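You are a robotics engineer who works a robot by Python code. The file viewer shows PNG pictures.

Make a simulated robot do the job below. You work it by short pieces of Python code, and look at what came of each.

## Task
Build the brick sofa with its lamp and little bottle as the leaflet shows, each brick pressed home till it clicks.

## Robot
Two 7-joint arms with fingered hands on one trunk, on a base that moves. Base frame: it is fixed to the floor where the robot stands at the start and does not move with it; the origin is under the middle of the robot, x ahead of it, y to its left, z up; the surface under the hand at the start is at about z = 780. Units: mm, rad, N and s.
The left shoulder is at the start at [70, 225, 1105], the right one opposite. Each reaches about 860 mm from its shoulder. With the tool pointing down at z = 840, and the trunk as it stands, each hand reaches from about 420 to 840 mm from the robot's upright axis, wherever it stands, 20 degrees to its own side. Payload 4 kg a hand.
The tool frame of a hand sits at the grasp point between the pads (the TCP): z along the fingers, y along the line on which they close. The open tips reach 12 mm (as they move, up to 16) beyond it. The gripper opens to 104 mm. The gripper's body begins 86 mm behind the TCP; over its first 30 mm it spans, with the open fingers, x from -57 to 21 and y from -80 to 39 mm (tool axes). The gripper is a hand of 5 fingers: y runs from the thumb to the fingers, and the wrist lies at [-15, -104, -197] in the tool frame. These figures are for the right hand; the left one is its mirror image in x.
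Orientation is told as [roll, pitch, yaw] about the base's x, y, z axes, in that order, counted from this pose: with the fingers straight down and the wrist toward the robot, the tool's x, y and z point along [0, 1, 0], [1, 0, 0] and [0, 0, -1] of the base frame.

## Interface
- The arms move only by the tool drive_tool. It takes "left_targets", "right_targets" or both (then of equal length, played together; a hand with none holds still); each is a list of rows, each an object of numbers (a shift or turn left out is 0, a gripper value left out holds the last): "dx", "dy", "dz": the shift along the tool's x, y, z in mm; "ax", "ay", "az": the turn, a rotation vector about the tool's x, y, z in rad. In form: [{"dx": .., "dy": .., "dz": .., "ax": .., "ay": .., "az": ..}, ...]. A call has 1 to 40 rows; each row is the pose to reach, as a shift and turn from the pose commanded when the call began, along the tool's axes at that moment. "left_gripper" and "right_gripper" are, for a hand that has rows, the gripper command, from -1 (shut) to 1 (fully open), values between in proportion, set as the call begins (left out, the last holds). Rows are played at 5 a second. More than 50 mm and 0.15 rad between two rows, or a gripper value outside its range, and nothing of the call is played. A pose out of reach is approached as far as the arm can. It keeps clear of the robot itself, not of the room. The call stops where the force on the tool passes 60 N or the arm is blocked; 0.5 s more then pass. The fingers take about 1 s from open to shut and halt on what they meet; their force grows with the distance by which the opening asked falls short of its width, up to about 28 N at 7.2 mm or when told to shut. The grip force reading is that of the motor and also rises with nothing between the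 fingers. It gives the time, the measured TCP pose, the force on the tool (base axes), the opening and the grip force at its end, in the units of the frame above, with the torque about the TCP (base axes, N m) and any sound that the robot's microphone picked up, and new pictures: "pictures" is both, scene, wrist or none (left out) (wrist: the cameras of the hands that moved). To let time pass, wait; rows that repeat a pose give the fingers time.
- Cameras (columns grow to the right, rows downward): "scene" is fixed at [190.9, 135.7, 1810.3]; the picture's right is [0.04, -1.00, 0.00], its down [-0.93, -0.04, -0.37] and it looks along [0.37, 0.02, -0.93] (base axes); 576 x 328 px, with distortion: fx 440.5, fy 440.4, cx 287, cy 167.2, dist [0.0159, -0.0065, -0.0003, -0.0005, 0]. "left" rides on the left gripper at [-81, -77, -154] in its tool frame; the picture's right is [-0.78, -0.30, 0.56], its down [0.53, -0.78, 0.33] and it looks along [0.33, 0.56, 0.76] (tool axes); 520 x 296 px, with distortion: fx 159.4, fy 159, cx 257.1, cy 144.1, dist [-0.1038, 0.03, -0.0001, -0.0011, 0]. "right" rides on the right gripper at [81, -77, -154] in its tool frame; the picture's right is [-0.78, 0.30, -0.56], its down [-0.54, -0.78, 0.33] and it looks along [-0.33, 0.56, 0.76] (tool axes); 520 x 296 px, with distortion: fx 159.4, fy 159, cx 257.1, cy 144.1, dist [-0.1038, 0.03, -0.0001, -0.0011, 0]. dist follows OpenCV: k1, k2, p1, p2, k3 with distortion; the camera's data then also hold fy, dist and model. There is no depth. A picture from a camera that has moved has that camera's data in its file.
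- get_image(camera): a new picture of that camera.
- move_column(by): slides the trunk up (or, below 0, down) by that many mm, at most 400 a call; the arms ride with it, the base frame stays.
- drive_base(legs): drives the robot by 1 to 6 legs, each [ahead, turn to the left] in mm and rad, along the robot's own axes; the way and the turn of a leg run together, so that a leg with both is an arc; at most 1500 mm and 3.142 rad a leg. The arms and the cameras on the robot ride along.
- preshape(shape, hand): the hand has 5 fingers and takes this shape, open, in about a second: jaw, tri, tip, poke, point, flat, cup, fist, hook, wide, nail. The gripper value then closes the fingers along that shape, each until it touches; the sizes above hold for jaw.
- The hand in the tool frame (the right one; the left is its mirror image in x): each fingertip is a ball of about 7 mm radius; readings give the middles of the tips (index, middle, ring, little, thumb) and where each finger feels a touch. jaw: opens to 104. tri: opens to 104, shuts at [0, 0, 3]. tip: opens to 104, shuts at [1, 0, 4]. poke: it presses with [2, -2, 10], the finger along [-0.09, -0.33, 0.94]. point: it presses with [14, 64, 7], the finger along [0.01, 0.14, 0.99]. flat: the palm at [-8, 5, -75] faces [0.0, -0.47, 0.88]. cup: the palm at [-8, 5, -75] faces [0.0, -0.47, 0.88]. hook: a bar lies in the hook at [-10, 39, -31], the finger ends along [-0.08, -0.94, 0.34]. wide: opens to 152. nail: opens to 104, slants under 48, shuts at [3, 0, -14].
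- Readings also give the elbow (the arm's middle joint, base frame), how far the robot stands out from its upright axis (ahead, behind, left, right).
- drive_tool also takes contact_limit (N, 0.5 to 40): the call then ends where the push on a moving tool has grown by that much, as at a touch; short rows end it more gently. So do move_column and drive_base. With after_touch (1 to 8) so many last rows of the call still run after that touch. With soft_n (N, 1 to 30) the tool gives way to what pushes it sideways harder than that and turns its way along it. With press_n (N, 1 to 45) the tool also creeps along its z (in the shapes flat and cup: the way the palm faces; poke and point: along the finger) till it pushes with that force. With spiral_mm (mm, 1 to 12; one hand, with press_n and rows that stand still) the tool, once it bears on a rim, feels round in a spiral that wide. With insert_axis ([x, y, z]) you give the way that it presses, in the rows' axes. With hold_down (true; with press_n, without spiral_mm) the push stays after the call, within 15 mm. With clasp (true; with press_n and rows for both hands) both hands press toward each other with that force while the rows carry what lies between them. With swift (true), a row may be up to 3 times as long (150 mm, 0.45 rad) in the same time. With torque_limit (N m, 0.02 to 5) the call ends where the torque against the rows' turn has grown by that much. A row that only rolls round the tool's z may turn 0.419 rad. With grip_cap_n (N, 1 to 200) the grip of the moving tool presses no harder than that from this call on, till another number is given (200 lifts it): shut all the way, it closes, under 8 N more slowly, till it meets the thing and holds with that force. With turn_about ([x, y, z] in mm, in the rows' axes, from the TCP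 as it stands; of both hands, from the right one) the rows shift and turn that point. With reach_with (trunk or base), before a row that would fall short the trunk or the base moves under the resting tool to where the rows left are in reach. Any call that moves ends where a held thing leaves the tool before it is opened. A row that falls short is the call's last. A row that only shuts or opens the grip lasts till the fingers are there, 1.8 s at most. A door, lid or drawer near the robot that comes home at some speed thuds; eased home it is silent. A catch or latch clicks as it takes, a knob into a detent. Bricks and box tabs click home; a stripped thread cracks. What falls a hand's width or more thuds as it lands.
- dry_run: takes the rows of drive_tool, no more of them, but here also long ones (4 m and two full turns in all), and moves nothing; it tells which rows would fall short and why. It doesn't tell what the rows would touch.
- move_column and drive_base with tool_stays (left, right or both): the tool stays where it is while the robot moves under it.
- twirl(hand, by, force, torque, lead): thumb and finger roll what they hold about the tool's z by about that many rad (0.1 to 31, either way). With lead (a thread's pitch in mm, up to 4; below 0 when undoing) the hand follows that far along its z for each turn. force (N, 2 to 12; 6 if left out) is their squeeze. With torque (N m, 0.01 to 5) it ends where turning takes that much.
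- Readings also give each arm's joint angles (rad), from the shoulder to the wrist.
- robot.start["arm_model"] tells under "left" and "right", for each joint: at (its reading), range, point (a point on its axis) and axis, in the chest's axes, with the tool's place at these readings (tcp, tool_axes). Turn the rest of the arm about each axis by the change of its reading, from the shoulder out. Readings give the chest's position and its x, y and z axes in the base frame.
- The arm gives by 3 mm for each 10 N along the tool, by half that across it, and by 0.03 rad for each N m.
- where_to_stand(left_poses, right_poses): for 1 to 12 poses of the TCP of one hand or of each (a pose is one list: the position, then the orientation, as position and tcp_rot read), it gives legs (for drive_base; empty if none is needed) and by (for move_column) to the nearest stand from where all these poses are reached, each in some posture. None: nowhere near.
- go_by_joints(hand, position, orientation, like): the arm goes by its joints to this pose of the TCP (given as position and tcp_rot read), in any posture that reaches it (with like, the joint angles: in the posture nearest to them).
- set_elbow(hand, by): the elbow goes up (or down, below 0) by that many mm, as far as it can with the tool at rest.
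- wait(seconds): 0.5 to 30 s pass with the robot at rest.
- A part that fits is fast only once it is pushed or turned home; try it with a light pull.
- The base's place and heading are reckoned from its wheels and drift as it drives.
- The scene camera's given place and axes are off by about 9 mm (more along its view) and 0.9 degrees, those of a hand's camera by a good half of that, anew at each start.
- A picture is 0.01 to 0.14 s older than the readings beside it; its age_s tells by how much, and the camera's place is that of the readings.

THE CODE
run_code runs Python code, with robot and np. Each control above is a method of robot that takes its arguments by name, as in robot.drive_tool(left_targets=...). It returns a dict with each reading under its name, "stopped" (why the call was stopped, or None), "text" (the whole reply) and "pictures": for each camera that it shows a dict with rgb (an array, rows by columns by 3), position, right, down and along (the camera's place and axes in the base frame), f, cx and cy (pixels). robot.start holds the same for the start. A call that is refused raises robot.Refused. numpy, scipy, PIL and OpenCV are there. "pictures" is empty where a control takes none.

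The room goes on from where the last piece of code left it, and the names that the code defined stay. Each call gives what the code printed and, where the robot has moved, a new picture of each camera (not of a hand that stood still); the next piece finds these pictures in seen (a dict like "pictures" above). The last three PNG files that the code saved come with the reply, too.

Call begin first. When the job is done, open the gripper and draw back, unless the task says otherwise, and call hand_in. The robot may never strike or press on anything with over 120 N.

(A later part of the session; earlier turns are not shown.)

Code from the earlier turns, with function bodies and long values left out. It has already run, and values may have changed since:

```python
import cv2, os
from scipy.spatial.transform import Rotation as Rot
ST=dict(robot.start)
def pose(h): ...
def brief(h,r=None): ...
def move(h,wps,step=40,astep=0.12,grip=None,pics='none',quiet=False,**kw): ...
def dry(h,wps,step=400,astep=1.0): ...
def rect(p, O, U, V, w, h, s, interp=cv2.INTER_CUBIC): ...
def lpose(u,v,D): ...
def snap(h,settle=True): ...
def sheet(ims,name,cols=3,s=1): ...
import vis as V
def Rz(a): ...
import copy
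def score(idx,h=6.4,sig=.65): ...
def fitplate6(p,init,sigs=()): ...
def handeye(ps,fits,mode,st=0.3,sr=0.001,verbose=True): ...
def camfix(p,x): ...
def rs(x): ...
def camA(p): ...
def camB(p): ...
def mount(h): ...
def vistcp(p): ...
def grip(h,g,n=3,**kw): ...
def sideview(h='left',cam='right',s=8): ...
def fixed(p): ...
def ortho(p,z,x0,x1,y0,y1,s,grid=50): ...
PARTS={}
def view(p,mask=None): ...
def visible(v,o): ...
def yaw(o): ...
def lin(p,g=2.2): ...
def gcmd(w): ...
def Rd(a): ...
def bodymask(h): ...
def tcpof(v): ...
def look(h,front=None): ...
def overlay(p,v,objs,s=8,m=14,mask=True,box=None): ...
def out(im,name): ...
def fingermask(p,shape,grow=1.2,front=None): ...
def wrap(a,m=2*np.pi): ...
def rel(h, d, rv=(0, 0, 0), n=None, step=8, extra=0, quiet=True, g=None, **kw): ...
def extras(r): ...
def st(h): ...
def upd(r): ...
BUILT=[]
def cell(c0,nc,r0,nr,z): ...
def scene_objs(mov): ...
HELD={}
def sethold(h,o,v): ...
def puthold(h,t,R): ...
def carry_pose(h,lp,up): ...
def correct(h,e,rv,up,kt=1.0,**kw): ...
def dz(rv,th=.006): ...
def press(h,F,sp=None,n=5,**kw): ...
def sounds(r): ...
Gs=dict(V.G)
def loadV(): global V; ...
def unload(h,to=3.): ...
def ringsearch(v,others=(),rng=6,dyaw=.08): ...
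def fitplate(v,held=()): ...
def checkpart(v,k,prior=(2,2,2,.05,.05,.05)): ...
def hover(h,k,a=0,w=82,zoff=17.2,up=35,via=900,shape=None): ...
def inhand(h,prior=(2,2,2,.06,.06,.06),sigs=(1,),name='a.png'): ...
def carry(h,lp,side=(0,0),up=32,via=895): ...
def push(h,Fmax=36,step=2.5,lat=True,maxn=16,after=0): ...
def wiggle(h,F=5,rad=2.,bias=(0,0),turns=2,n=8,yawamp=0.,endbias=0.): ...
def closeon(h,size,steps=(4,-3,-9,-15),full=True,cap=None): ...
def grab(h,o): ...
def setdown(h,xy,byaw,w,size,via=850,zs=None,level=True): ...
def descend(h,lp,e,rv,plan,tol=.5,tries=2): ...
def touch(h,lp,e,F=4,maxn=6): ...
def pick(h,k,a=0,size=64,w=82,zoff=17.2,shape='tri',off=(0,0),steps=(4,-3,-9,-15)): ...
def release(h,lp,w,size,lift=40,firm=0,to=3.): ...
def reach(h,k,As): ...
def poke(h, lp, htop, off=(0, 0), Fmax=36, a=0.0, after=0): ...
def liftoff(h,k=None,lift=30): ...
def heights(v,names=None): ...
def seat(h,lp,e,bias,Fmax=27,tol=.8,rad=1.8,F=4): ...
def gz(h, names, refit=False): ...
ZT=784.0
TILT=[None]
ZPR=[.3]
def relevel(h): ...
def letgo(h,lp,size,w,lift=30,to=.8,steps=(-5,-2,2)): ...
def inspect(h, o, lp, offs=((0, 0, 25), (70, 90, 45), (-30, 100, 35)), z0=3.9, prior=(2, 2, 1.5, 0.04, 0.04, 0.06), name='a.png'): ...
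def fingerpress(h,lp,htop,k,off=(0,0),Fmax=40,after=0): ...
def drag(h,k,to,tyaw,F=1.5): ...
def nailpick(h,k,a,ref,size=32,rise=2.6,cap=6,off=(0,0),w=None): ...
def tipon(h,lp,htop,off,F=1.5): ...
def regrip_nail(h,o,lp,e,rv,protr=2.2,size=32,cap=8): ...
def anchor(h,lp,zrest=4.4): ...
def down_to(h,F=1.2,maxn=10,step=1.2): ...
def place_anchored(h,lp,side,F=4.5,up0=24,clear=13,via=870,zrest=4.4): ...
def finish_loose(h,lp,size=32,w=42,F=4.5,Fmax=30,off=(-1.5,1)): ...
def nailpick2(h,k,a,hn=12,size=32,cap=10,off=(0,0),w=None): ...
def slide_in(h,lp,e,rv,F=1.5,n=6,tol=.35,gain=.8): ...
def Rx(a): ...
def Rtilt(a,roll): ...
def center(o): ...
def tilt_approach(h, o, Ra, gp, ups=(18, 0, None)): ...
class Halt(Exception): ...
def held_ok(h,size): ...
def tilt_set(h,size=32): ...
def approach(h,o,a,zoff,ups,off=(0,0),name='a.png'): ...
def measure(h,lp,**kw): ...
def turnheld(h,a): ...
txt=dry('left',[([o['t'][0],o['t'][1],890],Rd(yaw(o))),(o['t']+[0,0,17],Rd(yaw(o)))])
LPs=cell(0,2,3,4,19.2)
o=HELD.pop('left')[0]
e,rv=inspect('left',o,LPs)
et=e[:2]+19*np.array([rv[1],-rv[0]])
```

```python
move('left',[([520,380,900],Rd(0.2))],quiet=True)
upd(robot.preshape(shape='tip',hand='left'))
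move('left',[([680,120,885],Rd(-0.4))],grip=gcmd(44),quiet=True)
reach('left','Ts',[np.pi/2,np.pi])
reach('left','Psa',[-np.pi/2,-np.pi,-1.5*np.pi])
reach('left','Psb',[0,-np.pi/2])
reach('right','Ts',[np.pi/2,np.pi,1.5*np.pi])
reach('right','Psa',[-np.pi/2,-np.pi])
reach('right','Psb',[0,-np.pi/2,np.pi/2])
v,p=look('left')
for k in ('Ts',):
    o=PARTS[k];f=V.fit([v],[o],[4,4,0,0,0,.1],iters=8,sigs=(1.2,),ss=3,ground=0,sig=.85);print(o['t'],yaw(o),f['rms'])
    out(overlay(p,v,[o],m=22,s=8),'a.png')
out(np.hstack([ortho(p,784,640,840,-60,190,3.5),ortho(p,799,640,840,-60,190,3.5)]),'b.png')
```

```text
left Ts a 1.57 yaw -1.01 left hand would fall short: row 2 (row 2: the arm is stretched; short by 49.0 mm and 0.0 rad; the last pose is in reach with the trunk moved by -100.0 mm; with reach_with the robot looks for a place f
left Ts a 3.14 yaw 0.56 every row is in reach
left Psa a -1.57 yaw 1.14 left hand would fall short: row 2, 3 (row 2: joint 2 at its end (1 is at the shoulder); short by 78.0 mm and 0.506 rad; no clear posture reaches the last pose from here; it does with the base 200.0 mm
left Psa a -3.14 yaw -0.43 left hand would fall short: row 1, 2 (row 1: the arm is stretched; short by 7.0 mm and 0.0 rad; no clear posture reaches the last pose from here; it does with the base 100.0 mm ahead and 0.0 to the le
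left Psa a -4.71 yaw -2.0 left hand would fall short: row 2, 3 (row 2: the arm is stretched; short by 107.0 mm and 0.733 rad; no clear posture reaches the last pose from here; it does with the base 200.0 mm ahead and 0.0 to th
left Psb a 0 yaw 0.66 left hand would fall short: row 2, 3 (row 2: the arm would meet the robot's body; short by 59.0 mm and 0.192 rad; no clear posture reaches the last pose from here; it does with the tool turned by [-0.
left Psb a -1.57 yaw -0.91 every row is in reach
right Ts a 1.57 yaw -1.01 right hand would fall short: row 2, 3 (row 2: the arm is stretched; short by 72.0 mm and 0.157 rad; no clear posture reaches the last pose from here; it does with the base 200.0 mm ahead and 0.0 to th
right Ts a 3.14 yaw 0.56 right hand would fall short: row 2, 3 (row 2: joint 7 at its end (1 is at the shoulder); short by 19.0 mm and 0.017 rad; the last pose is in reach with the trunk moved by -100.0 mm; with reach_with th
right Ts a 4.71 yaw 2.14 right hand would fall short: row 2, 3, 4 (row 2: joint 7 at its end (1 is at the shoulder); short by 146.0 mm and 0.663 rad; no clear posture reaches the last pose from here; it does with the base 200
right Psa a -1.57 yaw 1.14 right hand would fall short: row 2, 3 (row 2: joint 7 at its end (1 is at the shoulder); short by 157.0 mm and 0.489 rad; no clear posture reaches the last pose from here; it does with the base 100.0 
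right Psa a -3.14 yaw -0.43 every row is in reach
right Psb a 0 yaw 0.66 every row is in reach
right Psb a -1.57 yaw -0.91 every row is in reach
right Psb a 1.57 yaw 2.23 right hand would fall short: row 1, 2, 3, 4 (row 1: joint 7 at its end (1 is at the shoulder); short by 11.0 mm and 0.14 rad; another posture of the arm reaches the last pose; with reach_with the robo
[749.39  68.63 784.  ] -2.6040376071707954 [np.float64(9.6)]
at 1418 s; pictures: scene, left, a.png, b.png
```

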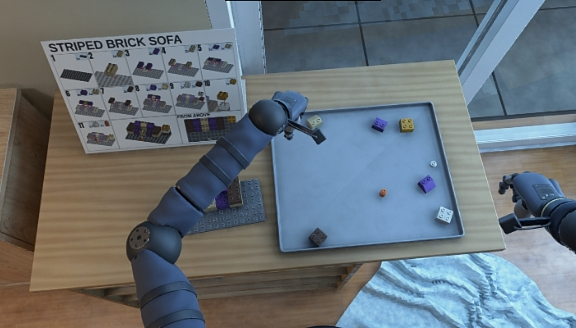

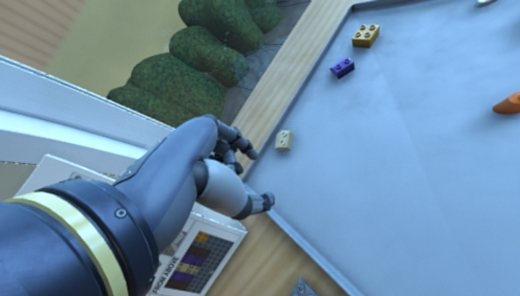

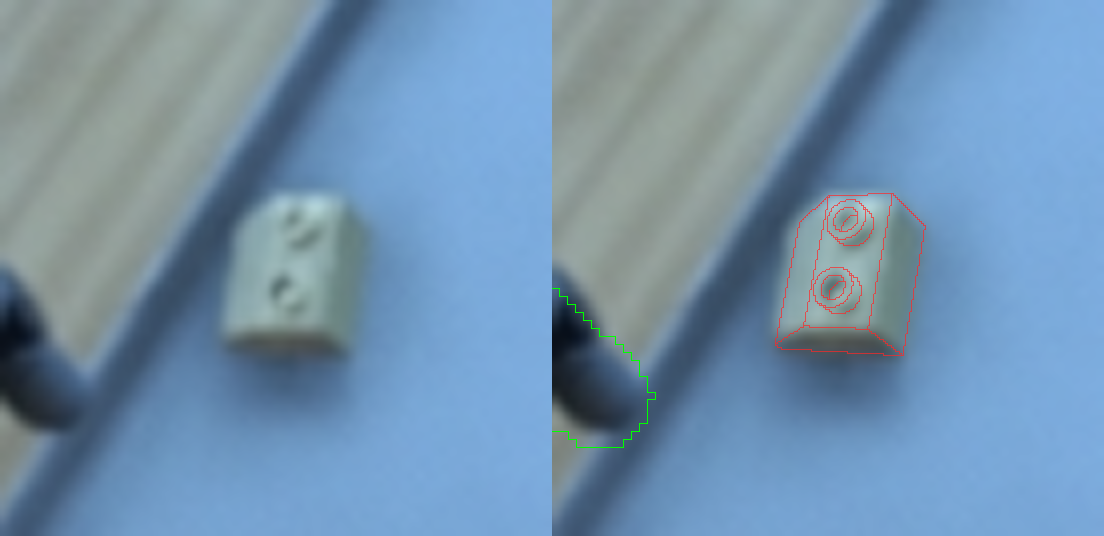

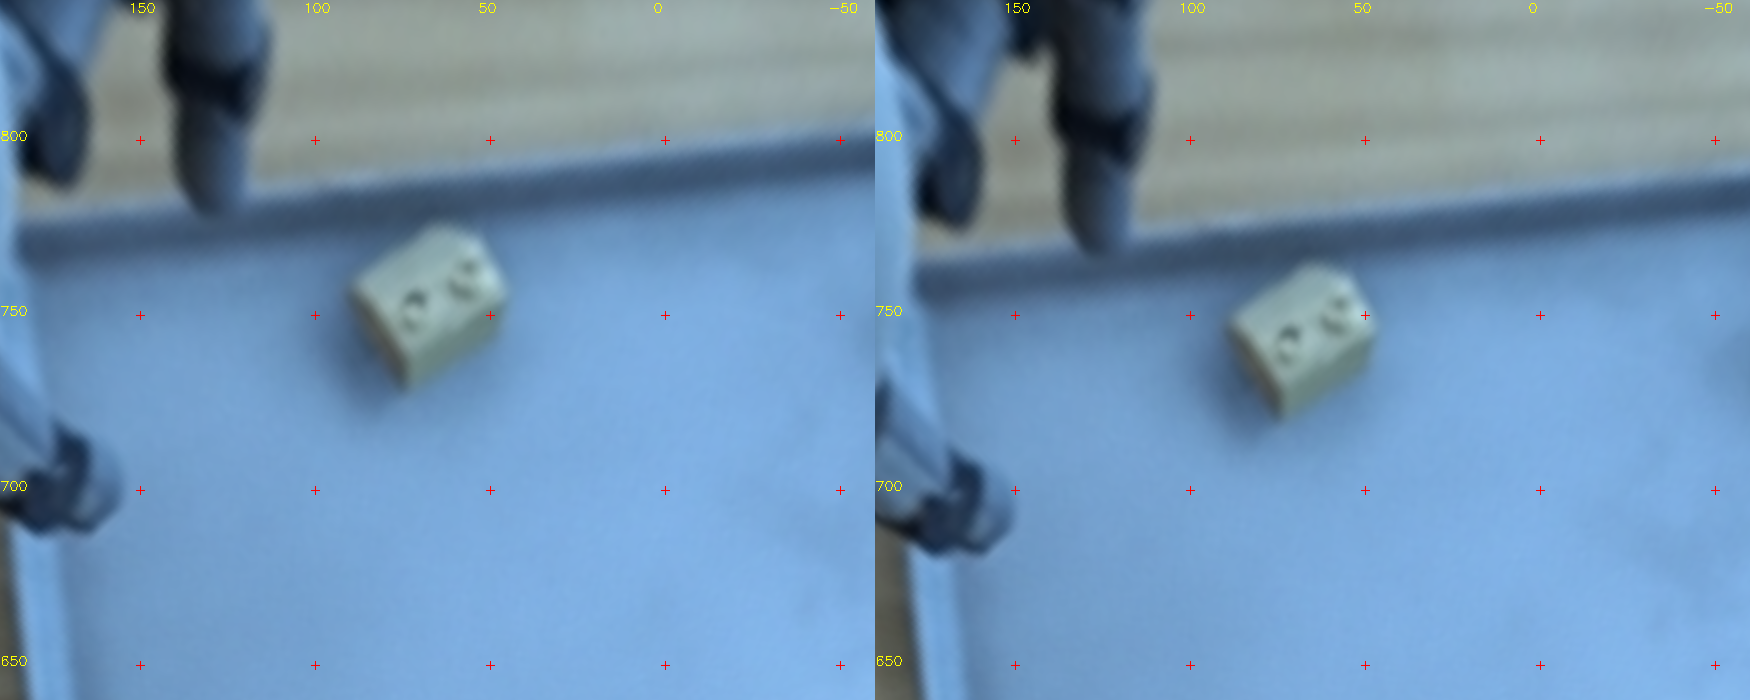

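```python
def Rlean(a,b): return Rd(a)@Rot.from_rotvec([0,b,0]).as_matrix()
def dryl(h,k,a,b):
    o=PARTS[k];Rt=Rlean(yaw(o)+a,b)
    t=dry(h,[([o['t'][0],o['t'][1],880],Rt),(o['t']+[0,0,15],Rt)]).split('\n')[0]
    print(h,k,'yaw',round(yaw(o)+a,2),'lean',b,'z',Rt[:,2].round(2),t[:260])
for b in (.25,.45): dryl('left','Ts',np.pi/2,b)
for b in (-.3,-.5,-.7): dryl('right','Psa',-np.pi/2,b)
for b in (.3,.5,.7): dryl('left','Psa',-1.5*np.pi,b)
for b in (-.3,-.6): dryl('left','Psa',-np.pi/2,b)
print(ST.keys())
print({k:ST[k] for k in ST if 'elbow' in k or 'chest' in k or 'stands' in k or 'column' in k})
```

```text
left Ts yaw -1.03 lean 0.25 z [ 0.21  0.13 -0.97] every row is in reach
left Ts yaw -1.03 lean 0.45 z [ 0.37  0.22 -0.9 ] every row is in reach
right Psa yaw 1.14 lean -0.3 z [ 0.27 -0.12 -0.96] right hand would fall short: row 2, 3 (row 2: joint 7 at its end (1 is at the shoulder); short by 112.0 mm and 0.367 rad; another posture of the arm reaches the last pose; with reach_with the robot looks for a place from which the rows are in reach)
right Psa yaw 1.14 lean -0.5 z [ 0.44 -0.2  -0.88] right hand would fall short: row 2, 3 (row 2: joint 7 at its end (1 is at the shoulder); short by 60.0 mm and 0.209 rad; another posture of the arm reaches the last pose; with reach_with the robot looks for a place from which the rows are in reach)
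right Psa yaw 1.14 lean -0.7 z [ 0.59 -0.27 -0.76] every row is in reach
left Psa yaw -2.0 lean 0.3 z [ 0.27 -0.12 -0.96] left hand would fall short: row 2, 3 (row 2: the arm is stretched; short by 72.0 mm and 0.489 rad; no clear posture reaches the last pose from here; it does with the base 200.0 mm ahead and 0.0 to the left; with reach_with the robot looks for a place from whic
left Psa yaw -2.0 lean 0.5 z [ 0.44 -0.2  -0.88] left hand would fall short: row 2, 3 (row 2: the arm is stretched; short by 38.0 mm and 0.279 rad; no clear posture reaches the last pose from here; it does with the base 100.0 mm ahead and 0.0 to the left and the trunk moved by -150.0; with reach_with the rob
left Psa yaw -2.0 lean 0.7 z [ 0.59 -0.27 -0.76] left hand would fall short: row 2, 3 (row 2: the arm is stretched; short by 5.0 mm and 0.035 rad; the last pose is in reach with the trunk moved by -150.0 mm; with reach_with the robot looks for a place from which the rows are in reach)
left Psa yaw 1.14 lean -0.3 z [ 0.27 -0.12 -0.96] left hand would fall short: row 2, 3 (row 2: the arm is stretched; short by 44.0 mm and 0.297 rad; no clear posture reaches the last pose from here; it does with the base 200.0 mm ahead and 0.0 to the left; with reach_with the robot looks for a place from whic
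left Psa yaw 1.14 lean -0.6 z [ 0.51 -0.24 -0.83] left hand would fall short: row 2, 3 (row 2: the arm would meet the robot's body; short by 14.0 mm and 0.087 rad; no clear posture reaches the last pose from here; it does with the base 100.0 mm ahead and 0.0 to the left; with reach_with the robot looks for a 
dict_keys(['stopped', 'text', 'clock', 'left_position', 'left_tcp_rot', 'left_contact_force', 'left_torque', 'left_width', 'left_grip_force', 'left_shape', 'left_fingertips', 'left_joint angles', 'left_elbow', 'right_position', 'right_tcp_rot', 'right_contact_force', 'right_torque', 'right_width', 'right_grip_force', 'right_shape', 'right_fingertips', 'right_joint angles', 'right_elbow', 'trunk travel left (down, up)', 'robot x, y, heading', 'stands out', 'chest position', 'chest axes', 'pictures', 'arm_model', "left joints allow a turn about the tool's z of", "right joints allow a turn about the tool's z of", 'the left tool went since the first touch', 'heard', 'stopped in row 8 (left hand)', 'stopped in row 9 (right hand)', 'stopped in row 7 (left hand)', 'stopped in row 6 (left hand)', 'stopped in row 9 (left hand)', 'stopped in row 3 (left hand)', 'stopped in row 2 (left hand)', 'stopped in row 10 (left hand)', 'left_mean force', 'right_mean force'])
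{'left_elbow': [353.9, 365.4, 1045.2], 'right_elbow': [156.3, -542.8, 1142.2], 'stands out': [736.0, 270.0, 446.0, 613.0], 'chest position': [0.2, -0.6, 1134.8], 'chest axes': [[1.0, 0.0, -0.0001], [0.0, 1.0, -0.0001], [0.0001, 0.0001, 1.0]]}
at 1418 s; pictures: scene
```

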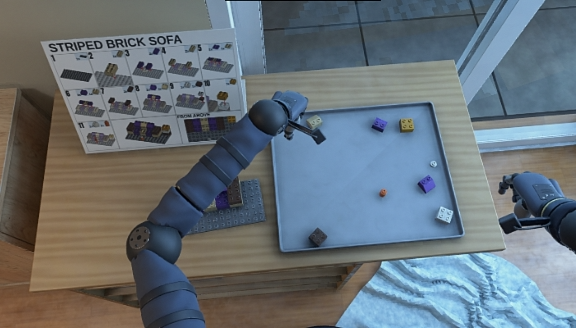

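```python
def sidepick(h,k,a,b=0.,off=(4.5,0),zb=12,size=32,w=44,cap=12,via=880):
    o=PARTS[k];p0,R0_=pose(h)
    if p0[2]<via-25: move(h,[([p0[0],p0[1],via-10],R0_)],step=25,quiet=True)
    if ST[h+'_shape']!='tip': upd(robot.preshape(shape='tip',hand=h))
    def tgt(up):
        Rt=Rlean(yaw(o)+a,b);return o['t']+o['R']@np.r_[off,0]+[0,0,zb+up]-Rt@[0,0,3.],Rt
    t1,Rt=tgt(38)
    move(h,[([t1[0],t1[1],via],Rt)],step=30,astep=.09,grip=gcmd(w),quiet=True)
    move(h,[(t1,Rt)],step=15)
    for i,up in enumerate([20,0,None]):
        v,p=look(h,o);t_0=o['t'].copy();f=V.fit([v],[o],[4,4,0,0,0,.1 if o['nx']>1 else 0],iters=8,sigs=(1.2,),ss=3,ground=0,sig=.85)
        t,R=tcpof(v);t1,Rt=tgt(up or 0);d=t1-t;rv=Rot.from_matrix(Rt@R.T).as_rotvec()
        print(' part',o['t'],round(yaw(o),3),np.array(f['rms']),'move',d)
        out(overlay(p,v,[o],m=22,s=7),'a.png')
        if np.linalg.norm(o['t']-t_0)>(7 if i==0 else 3.5): raise Halt('part not where expected')
        if up is None: break
        r=rel(h,d,dz(rv,.004),step=6,contact_limit=3.)
        if r['stopped']: raise Halt('touch in approach')
    if np.abs(d).max()>1.3: rel(h,d*.7,contact_limit=3)
    for s in (4,0,-4): grip(h,gcmd(size+s),4,grip_cap_n=cap)
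    grip(h,gcmd(max(size-14,0)),5,grip_cap_n=cap);upd(robot.wait(seconds=.7));st(h)
    grab(h,o);r=rel(h,(0,0,26),step=4);inhand(h,prior=(2,2,.7,.04,.04,.1 if o['nx']>1 else 0));st(h);held_ok(h,size);return o
o=sidepick('left','Psb',-np.pi/2)
```

```text
left p=[ 583.3 -208.9  837.6] rot=[0.008, 0.002, -0.909] F=[0.0, -0.1, -0.9] w=43.3 g=0.0 stop=None
 part [ 579.93 -211.98  784.  ] 0.656 [10.5] move [  2.02  -0.52 -17.35]
 part [ 578.84 -213.09  784.  ] 0.662 [9.2] move [ -1.58  -0.01 -18.84]
 part [ 579.78 -212.63  784.  ] 0.656 [11.1] move [-0.18 -0.32 -1.48]
left [584.1, -210.5, 800.1] [0.002, 0.0, -0.909] F [0.2, 0.03, 0.37] T [0.02, 0.02, -0.03] w 25.9 g 11.3 tips [[-0.3, 18.6, 3.9], [0.8, -23.3, 3.0]] touch [[0.1, 15.0, 3.7], None, None, None, [0.4, -16.9, 3.2]]
 inhand [-2.47  1.81 20.42] world tilt [660. -74.  44.] [10.6]
left [583.1, -209.7, 825.9] [0.002, 0.002, -0.909] F [0.03, 0.53, -0.02] T [-0.03, -0.02, 0.04] w 25.8 g 11.7 tips [[-0.3, 18.6, 3.9], [0.8, -23.3, 3.0]] touch [[0.1, 14.8, 3.8], None, None, None, [0.2, -17.3, 3.8]]
at 1435 s; pictures: scene, left, a.png
```

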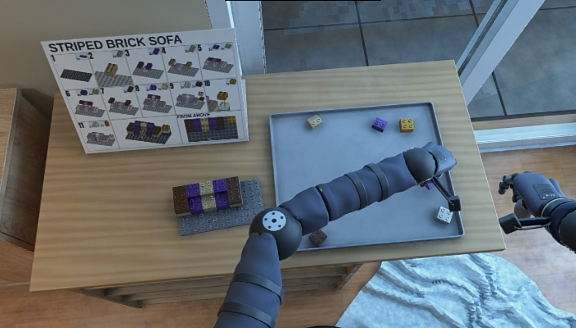

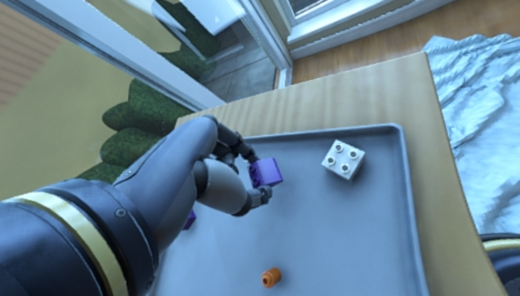

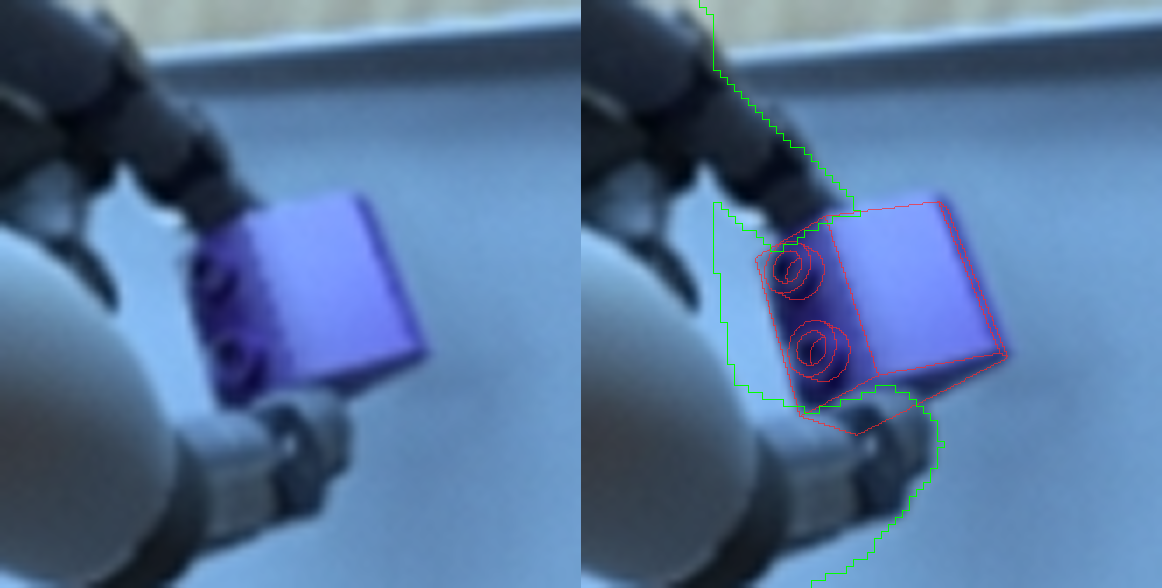

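```python
h='left';p=snap(h);v=view(lin(p));t,R=tcpof(v)
o0=copy.deepcopy(puthold(h,t,R));ims=[]
for lip in (2.,3.4,4.5,5.5,6.4,7.5):
    V.G['lip']=lip;q=copy.deepcopy(o0);q['mov']=True;q['R']=Rz(yaw(q));q['t']=t+R@np.array([-4.5,-1,16.])
    vv=v[:3]+(fingermask(p,ST[h+'_shape'],front=q),)
    f=V.fit([vv],[q],(2,2,2,.03,.03,.06),iters=14,sigs=(1,),ss=3,sig=.85,margin=2)
    print(lip,f['outs'][0]['rms'],R.T@(q['t']-t),(Rot.from_matrix(q['R']).as_euler('ZYX')*1000).round(0))
    ims.append(overlay(p,vv,[q],s=8,box=(240,145,295,200),mask=False)[:,440:])
out(np.vstack([np.hstack(ims[:3]),np.hstack(ims[3:])]),'a.png')
V.G['lip']=3.4;print(Gs)
```

```text
2.0 10.088898676940572 [-1.64  2.72 21.82] [658. -77.  31.]
3.4 9.68881451682752 [-2.19  2.24 21.16] [657. -65.  37.]
4.5 9.374546718317216 [-2.67  1.8  20.45] [658. -60.  40.]
5.5 9.067357935919382 [-3.15  1.36 19.75] [656. -56.  44.]
6.4 8.94334866755373 [-3.57  0.97 19.18] [657. -50.  47.]
7.5 8.759516935338935 [-4.13  0.43 18.3 ] [656. -48.  50.]
{'P': 16.0, 'ro': 4.7, 'ri': 2.9, 'sh': 4.5, 'gap': 0.1, 'hole': 4.2}
at 1436 s; pictures: scene, a.png
```

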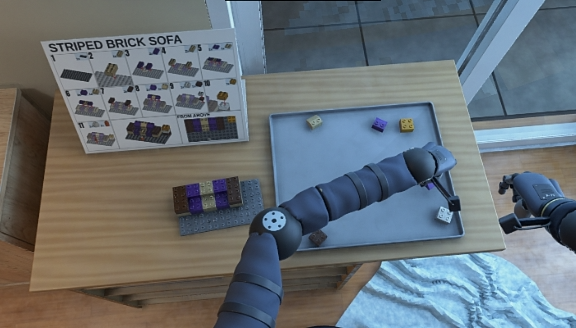

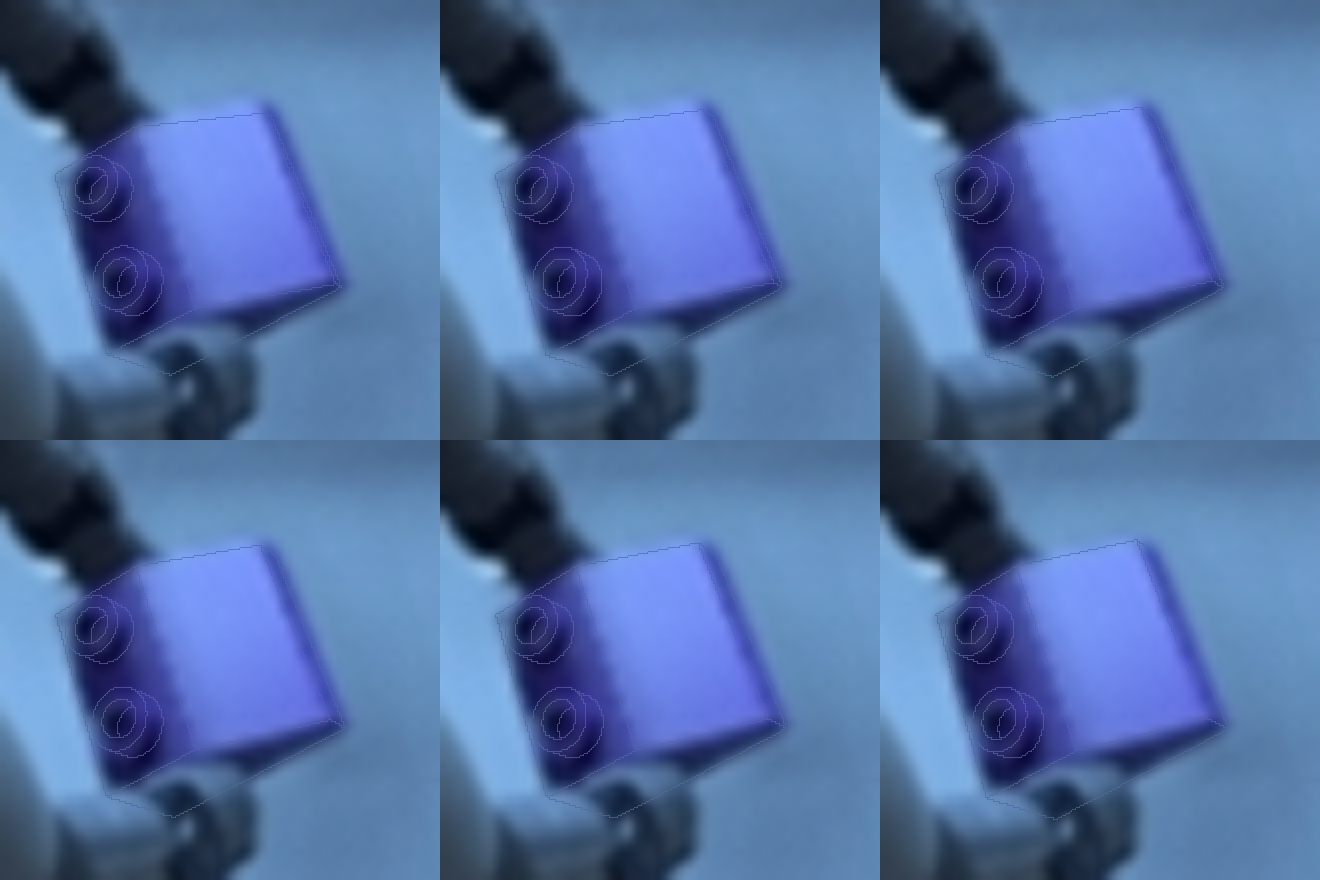

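```python
def sideset(h,xy,byaw,size=32,w=44,via=860,lean=None):
    o,lt,lR=HELD[h];p0,R0_=pose(h)
    Rt=Rz(byaw)@lR.T;tt=np.r_[xy,ZT]-Rt@lt
    if p0[2]<via-5: move(h,[([p0[0],p0[1],via],R0_)],step=10,quiet=True)
    r=move(h,[([tt[0],tt[1],via],Rt)],step=20,astep=.07,quiet=True)
    if np.linalg.norm(pose(h)[0]-[tt[0],tt[1],via])>6: raise Halt('short '+r['text'][:300])
    move(h,[(tt+[0,0,9],Rt)],step=12,quiet=True);held_ok(h,size)
    r=rel(h,(0,0,-5),step=1.7,contact_limit=1.5)
    down_to(h,F=1.0,maxn=8);st(h)
    for s in (-6,-2,3): grip(h,gcmd(size+s),3)
    grip(h,gcmd(w),3);t,R=pose(h);o=puthold(h,t,R);r=rel(h,(0,0,32),step=8,contact_limit=5)
    HELD.pop(h);o['t'][2]=ZT;o['R']=Rz(yaw(o));v,p=look(h,o)
    f=V.fit([v],[o],[5,5,0,0,0,.2 if o['nx']>1 else 0],iters=12,sigs=(2,1.5,1),ss=3,ground=0,sig=.85);print(' set',o['name'],o['t'],round(yaw(o),3),np.array(f['rms']))
    out(overlay(p,v,[o],m=22,s=7),'a.png');return o
V.G['lip']=7.
o,lt,lR=HELD['left'];HELD['left']=(o,np.array([-4.4,0,16.5]),lR);relevel('left')
o=sideset('left',(585,20),0.35)
VS=[];PS=[]
for pos,a in (((585,20,830),-1.2),((560,70,825),0.0),((610,110,830),0.3),((530,60,815),-0.3)):
    move('left',[((pose('left')[0]*[1,1,0]+[0,0,850]),pose('left')[1]),(np.array(pos)*[1,1,0]+[0,0,850],Rd(a)),(pos,Rd(a))],quiet=True)
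    v,p=look('left',o);VS.append(v);PS.append(p)
for lip in (3.4,4.5,5.5,6.5,7.5,8.5,9.6):
    V.G['lip']=lip;rs=[]
    for v in VS:
        q=copy.deepcopy(o);f=V.fit([v],[q],[4,4,0,0,0,.1],iters=10,sigs=(1.2,),ss=3,ground=0,sig=.85);rs.append(round(f['outs'][0]['rms'],2))
    print(lip,np.array(rs))
V.G['lip']=6.5;ims=[]
for v,p in zip(VS,PS):
    q=copy.deepcopy(o);f=V.fit([v],[q],[4,4,0,0,0,.1],iters=10,sigs=(1.2,),ss=3,ground=0,sig=.85)
    im=overlay(p,v,[q],m=8,s=9,mask=False);ims.append(cv2.resize(im,(880,440)))
out(np.vstack([np.hstack(ims[:2]),np.hstack(ims[2:])]),'b.png')
```

```text
left [589.6, 22.2, 800.5] [0.005, 0.0, -1.219] F [-0.11, -0.53, 1.78] T [-0.01, -0.01, -0.01] w 25.7 g 12.3 tips [[-0.3, 18.6, 3.9], [0.8, -23.3, 3.0]] touch [[-0.7, 15.4, 4.0], None, None, None, [-0.7, -16.7, 3.1]]
 set Psb [583.45  20.54 784.  ] 0.341 [6.4]
3.4 [7.8  8.45 8.68 9.36]
4.5 [7.55 8.28 8.67 8.8 ]
5.5 [7.33 8.13 8.67 8.39]
6.5 [7.07 7.96 8.65 8.08]
7.5 [6.98 7.91 8.65 7.96]
8.5 [6.92 7.93 8.64 8.01]
9.6 [6.81 7.98 8.65 8.02]
at 1462 s; pictures: scene, left, a.png, b.png
```

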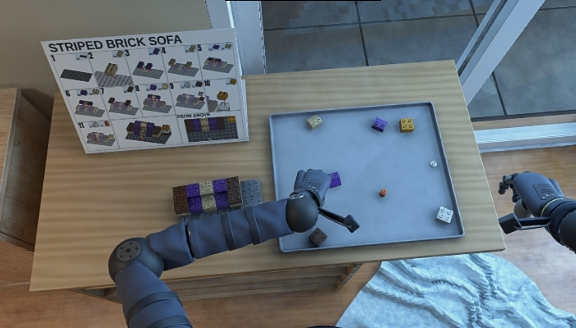

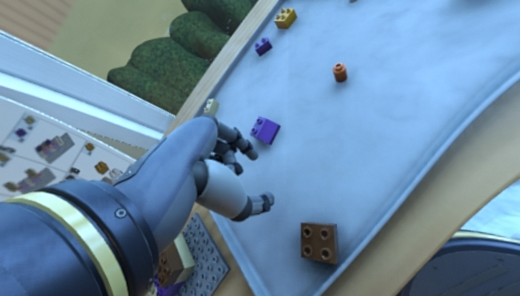

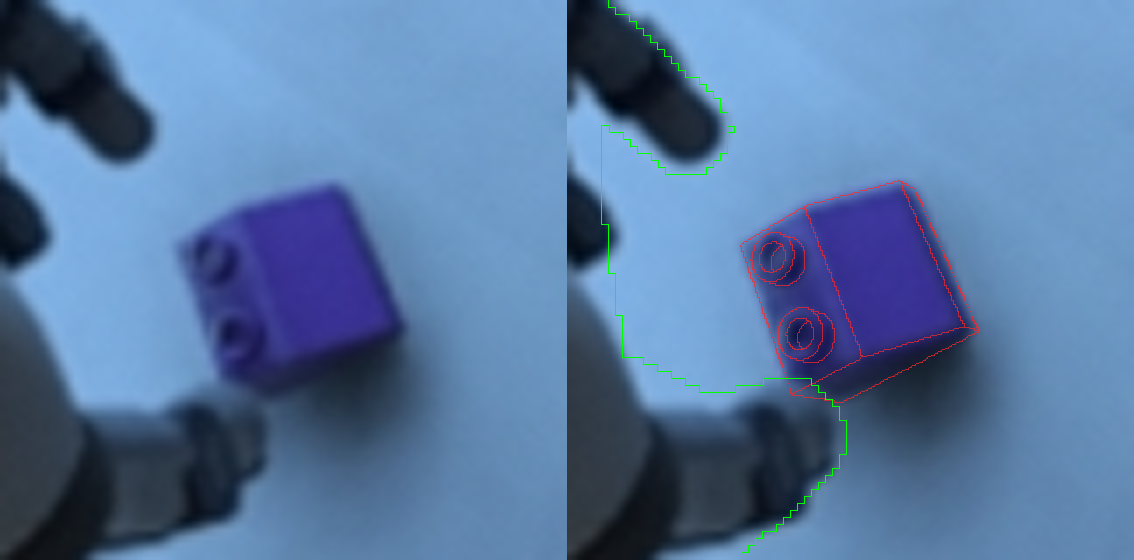

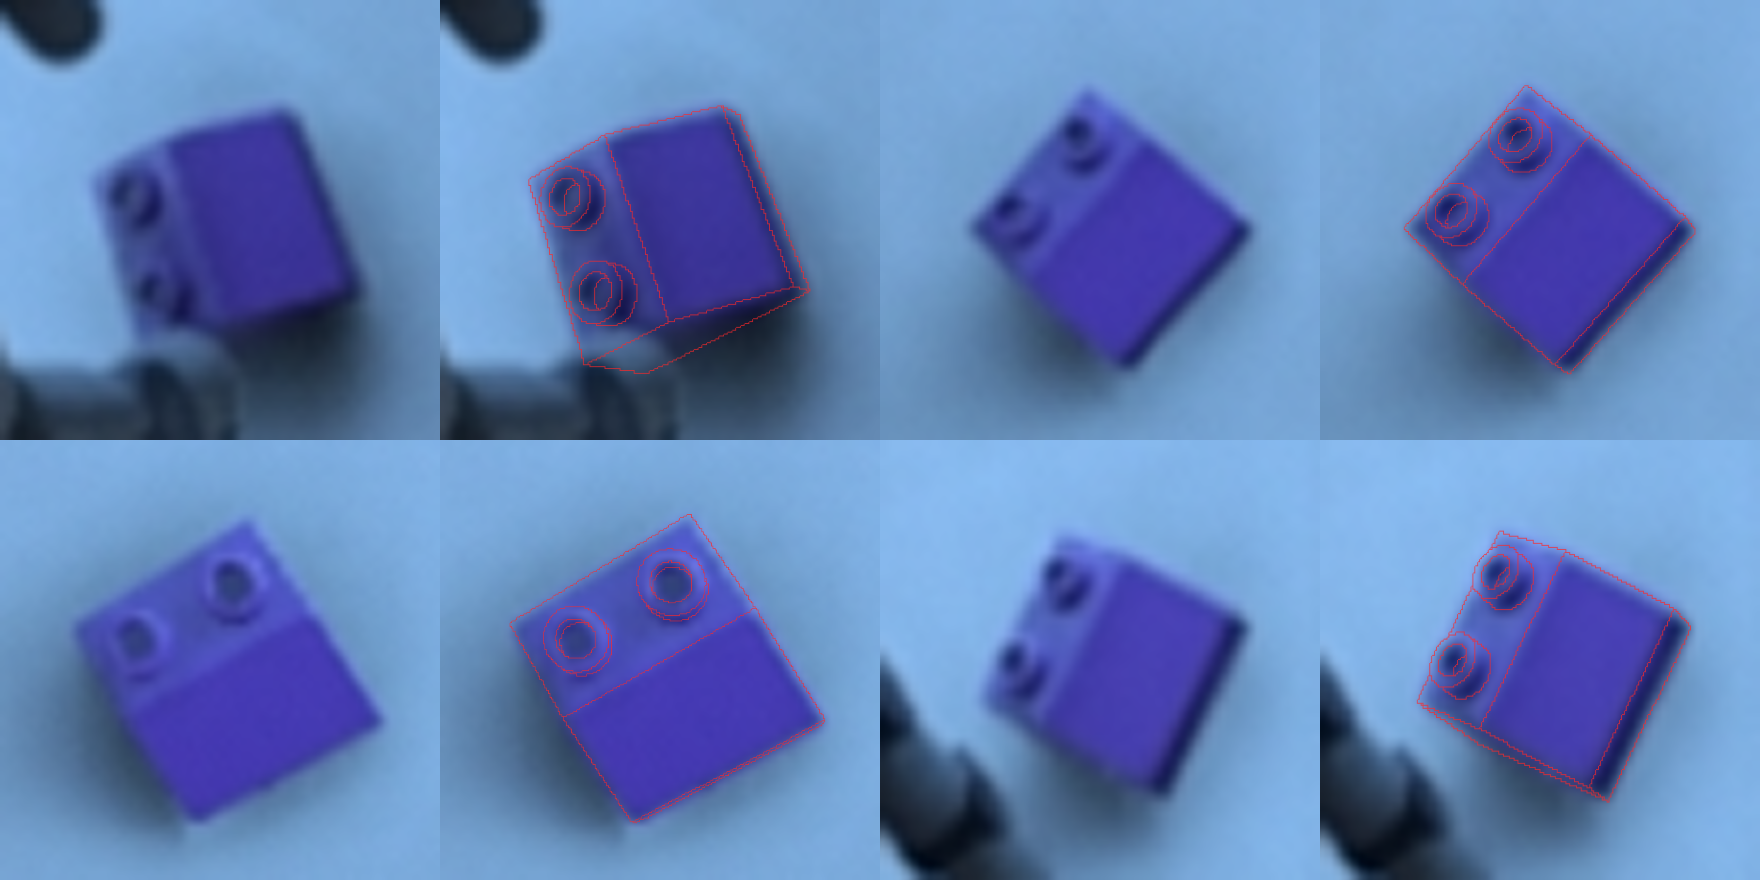

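```python
V.G['lip']=6.2;Gs['lip']=6.2
def slopepick(h,k,a=0,size=32,rise=1.0,cap=8,off=(0,0),w=44):
    o=hover(h,k,a,w=w,zoff=-4,up=44,shape='nail')
    d=approach(h,o,a,-4,[20,1,None],off=off)
    for i in range(8):
        r=rel(h,np.r_[d[:2]*.6*(i==0),-1.3],n=1,extra=2)
        if ST[h+'_mean force'][2]>1.0: break
    st(h)
    r=rel(h,(0,0,rise+ST[h+'_mean force'][2]*.35),n=2,extra=2);st(h)
    for s in (5,1,-3): grip(h,gcmd(size+s),4,grip_cap_n=cap)
    grip(h,-1,8,grip_cap_n=cap);upd(robot.wait(seconds=.7));st(h)
    grab(h,o);print('grab',HELD[h][1]);r=rel(h,(0,0,12),step=3);inhand(h,prior=(2,2,.3,.02,.02,.1));st(h);return o
o=slopepick('left','Psb')
```

```text
left p=[581.3  19.7 821.9] rot=[-0.003, -0.002, 0.343] F=[-0.3, 0.7, 0.8] w=43.9 g=0.2 stop=None
 part [584.92  21.14 784.  ] 0.315 [7.5] move [  4.04   0.81 -21.11]
 part [584.57  20.45 784.  ] 0.324 [7.7] move [  1.49  -2.2  -19.51]
left p=[587.6  21.8 785.1] rot=[-0.002, -0.006, 0.316] F=[-1.2, 0.3, 1.3] w=43.9 g=0.0 stop=stopped in row 4 (left hand): the force on the tool changed by as much as was asked; the commanded pose now lies on the row's line, as far along as the tool got
Traceback (most recent call last):
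  File "code127", line 13, in <module>
    o=slopepick('left','Psb')
  File "code127", line 4, in slopepick
    d=approach(h,o,a,-4,[20,1,None],off=off)
  File "code100", line 17, in approach
    if r['stopped']: raise Halt('touch in approach')
                     ^^^^^^^^^^^^^^^^^^^^^^^^^^^^^^^
Halt: touch in approach
at 1471 s; pictures: scene, left, a.png
```

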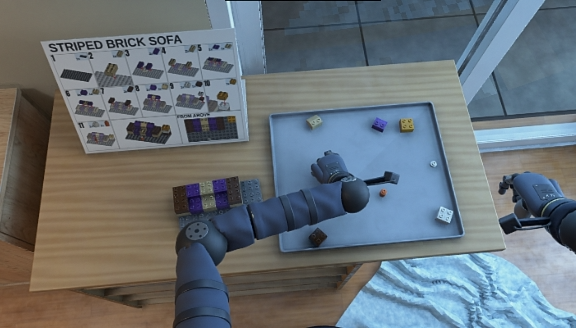

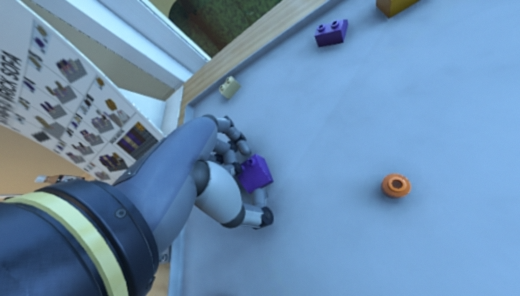

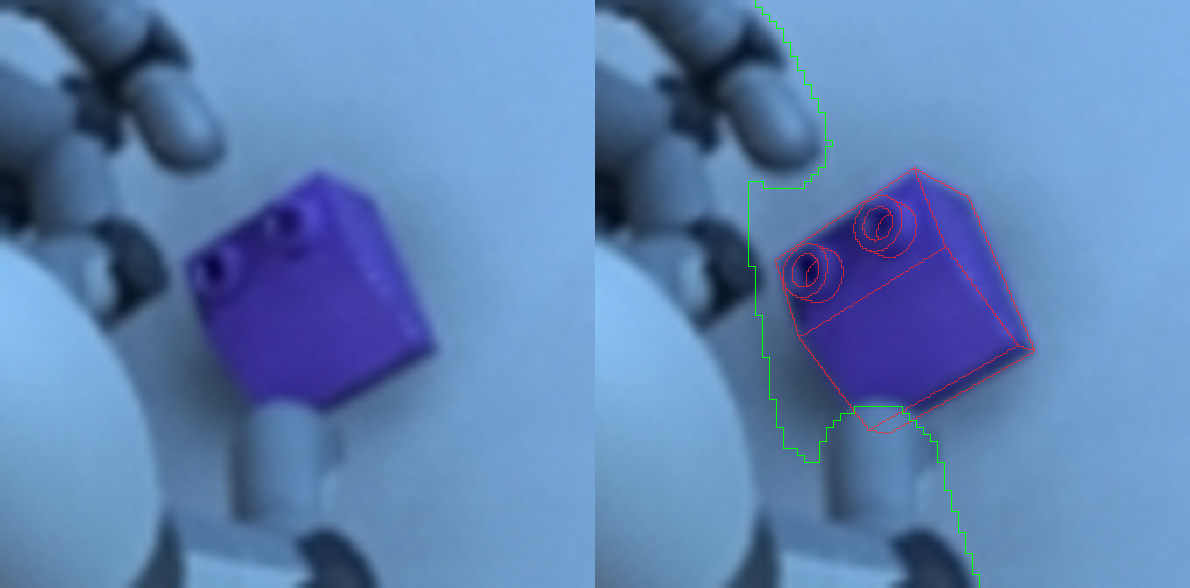

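```python
upd(robot.wait(seconds=.6));st('left');print(ST['left_fingertips'])
o=PARTS['Psb'];v,p=look('left',o);q=copy.deepcopy(o);f=V.fit([v],[q],[4,4,0,0,0,.1],iters=8,sigs=(1.2,),ss=3,ground=0,sig=.85)
t,R=tcpof(v);print(q['t'],yaw(q),R.T@(q['t']-t))
out(overlay(p,v,[q],m=34,s=8),'a.png')
```

```text
left [587.7, 21.6, 785.1] [-0.002, -0.006, 0.316] F [-0.48, -0.39, 2.39] T [0.08, -0.02, 0.01] w 43.9 g 0.1 tips [[-1.7, 29.2, -14.2], [-1.0, -29.7, -14.9]] touch [None, [10.0, 9.1, -22.8], None, None, None]
[[-1.7, 29.2, -14.2], [7.6, -4.6, -46.1], [24.9, -6.3, -54.5], [35.8, -8.5, -62.2], [-1.0, -29.7, -14.9]]
[586.08  22.02 784.  ] 0.33836970890547025 [ 0.42 -1.14  0.71]
at 1473 s; pictures: scene, a.png
```

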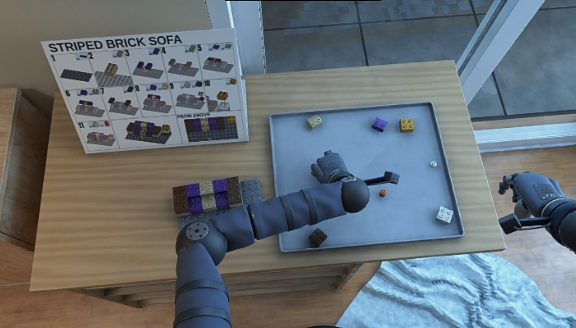

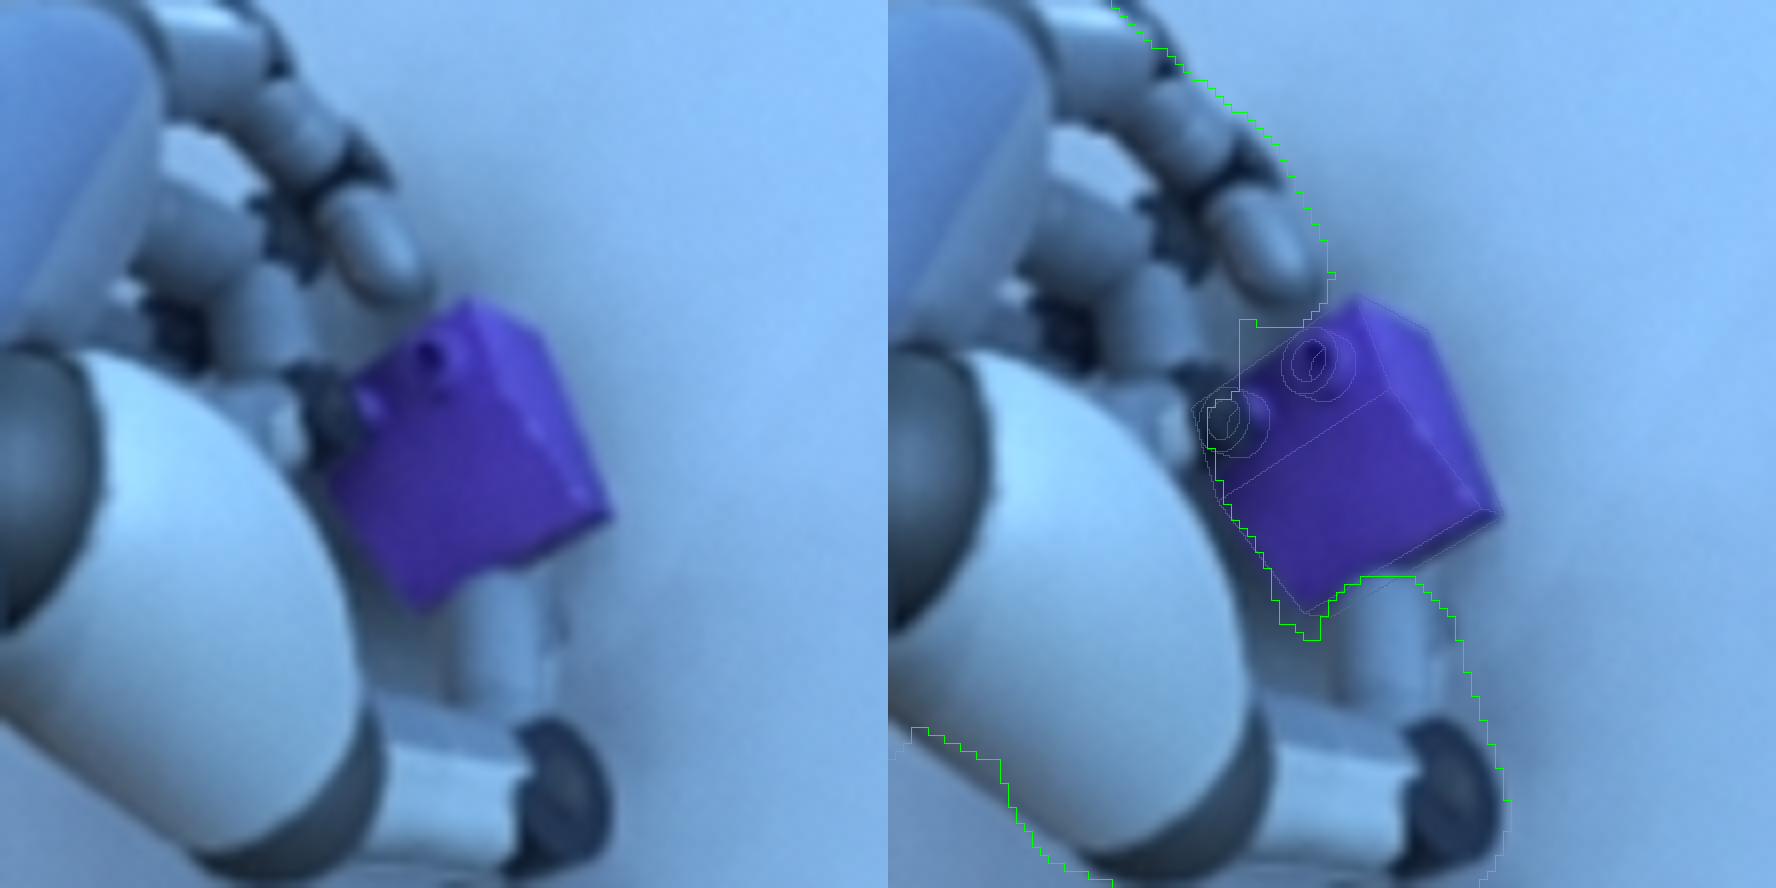

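```python
rel('left',(0,0,45),step=6)
def Rpit(a,al): return Rd(a)@Rot.from_rotvec([al,0,0]).as_matrix()
def slopepick(h,k,al=-.05,size=32,cap=8,off=(0,0),w=45,shape='tri',via=870):
    o=PARTS[k];p0,R0_=pose(h)
    if p0[2]<via-25: move(h,[([p0[0],p0[1],via-10],R0_)],step=25,quiet=True)
    if ST[h+'_shape']!=shape: upd(robot.preshape(shape=shape,hand=h))
    def tgt(up):
        Rt=Rpit(yaw(o),al);return o['t']+o['R']@np.r_[off,0]+[0,0,14.5+up],Rt
    t1,Rt=tgt(38)
    move(h,[([t1[0],t1[1],via],Rt)],step=30,astep=.09,grip=gcmd(w),quiet=True)
    move(h,[(t1,Rt)],step=15)
    for i,up in enumerate([21,1,None]):
        v,p=look(h,o);t_0=o['t'].copy();f=V.fit([v],[o],[4,4,0,0,0,.1],iters=8,sigs=(1.2,),ss=3,ground=0,sig=.85)
        t,R=tcpof(v);t1,Rt=tgt(up or 0);d=t1-t;rv=Rot.from_matrix(Rt@R.T).as_rotvec()
        print(' part',o['t'],round(yaw(o),3),np.array(f['rms']),'move',d)
        out(overlay(p,v,[o],m=22,s=7),'a.png')
        if np.linalg.norm(o['t']-t_0)>(7 if i==0 else 3.5): raise Halt('part not where expected')
        if up is None: break
        r=rel(h,d,dz(rv,.004),step=6,contact_limit=3.)
        if r['stopped']: raise Halt('touch in approach')
    grip(h,gcmd(size+7),4,grip_cap_n=cap)
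    for i in range(9):
        r=rel(h,np.r_[d[:2]*.6*(i==0),-1.2],n=1,extra=2)
        if ST[h+'_mean force'][2]>.9: break
    st(h)
    for s in (3,-1,-5): grip(h,gcmd(size+s),4,grip_cap_n=cap);print(ST[h+'_mean force'],ST.get(h+'_touch'))
    grip(h,gcmd(size-14),6,grip_cap_n=cap);upd(robot.wait(seconds=.7));st(h)
    grab(h,o);print('grab',HELD[h][1]);r=rel(h,(0,0,8),step=2);inhand(h,prior=(2,2,.3,.04,.04,.1));st(h);return o
o=slopepick('left','Psb')
```

```text
left p=[586.5  22.4 835.2] rot=[0.0, -0.05, 0.325] F=[0.6, 0.8, -0.1] w=44.4 g=0.1 stop=None
 part [585.01  21.52 784.  ] 0.326 [7.7] move [ -1.06  -0.53 -15.88]
 part [585.36  21.29 784.  ] 0.315 [7.2] move [  1.08   1.64 -21.06]
 part [585.62  20.63 784.  ] 0.335 [7.] move [-0.24  0.82  0.3 ]
left [585.4, 21.7, 797.7] [0.0, -0.05, 0.316] F [0.11, -0.33, 2.43] T [-0.05, 0.04, -0.02] w 38.4 g 0.1 tips [[-9.0, 26.5, 4.0], [9.6, 26.4, 3.8], [0.5, -27.0, 2.9]] touch [None, None, None, None, [-3.6, -31.4, 12.6]]
[0.07, -0.02, 1.89] [None, None, None, None, [-4.1, -29.9, 12.1]]
[-0.09, 0.2, 1.57] [None, None, None, None, [-4.1, -26.0, 12.2]]
[-0.28, -0.24, 2.06] [[-8.3, 15.5, 4.5], [7.6, 15.2, 3.9], None, None, [-0.2, -17.1, 6.3]]
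left [585.3, 21.7, 797.6] [0.002, -0.051, 0.314] F [0.05, -0.4, 2.37] T [-0.03, 0.03, -0.03] w 27.7 g 8.2 tips [[-8.6, 20.4, 4.0], [9.1, 20.0, 3.4], [0.0, -20.7, 3.2]] touch [[-9.2, 15.0, 3.6], [7.7, 15.6, 3.4], None, None, [0.4, -16.7, 5.4]]
grab [ 0.25  0.32 13.5 ]
 inhand [-2.25 -2.99 13.3 ] world tilt [355. -27. -62.] [9.9]
left [585.4, 21.4, 806.9] [0.003, -0.05, 0.316] F [-0.36, -0.32, 0.54] T [-0.02, 0.03, 0.04] w 24.8 g 8.6 tips [[-9.3, 17.3, 3.2], [8.3, 16.8, 3.0], [-0.8, -16.1, 2.5]] touch [[-9.3, 11.8, 4.3], [8.1, 10.5, 4.0], None, None, [-1.2, -12.6, 4.6]]
at 1493 s; pictures: scene, left, a.png
```

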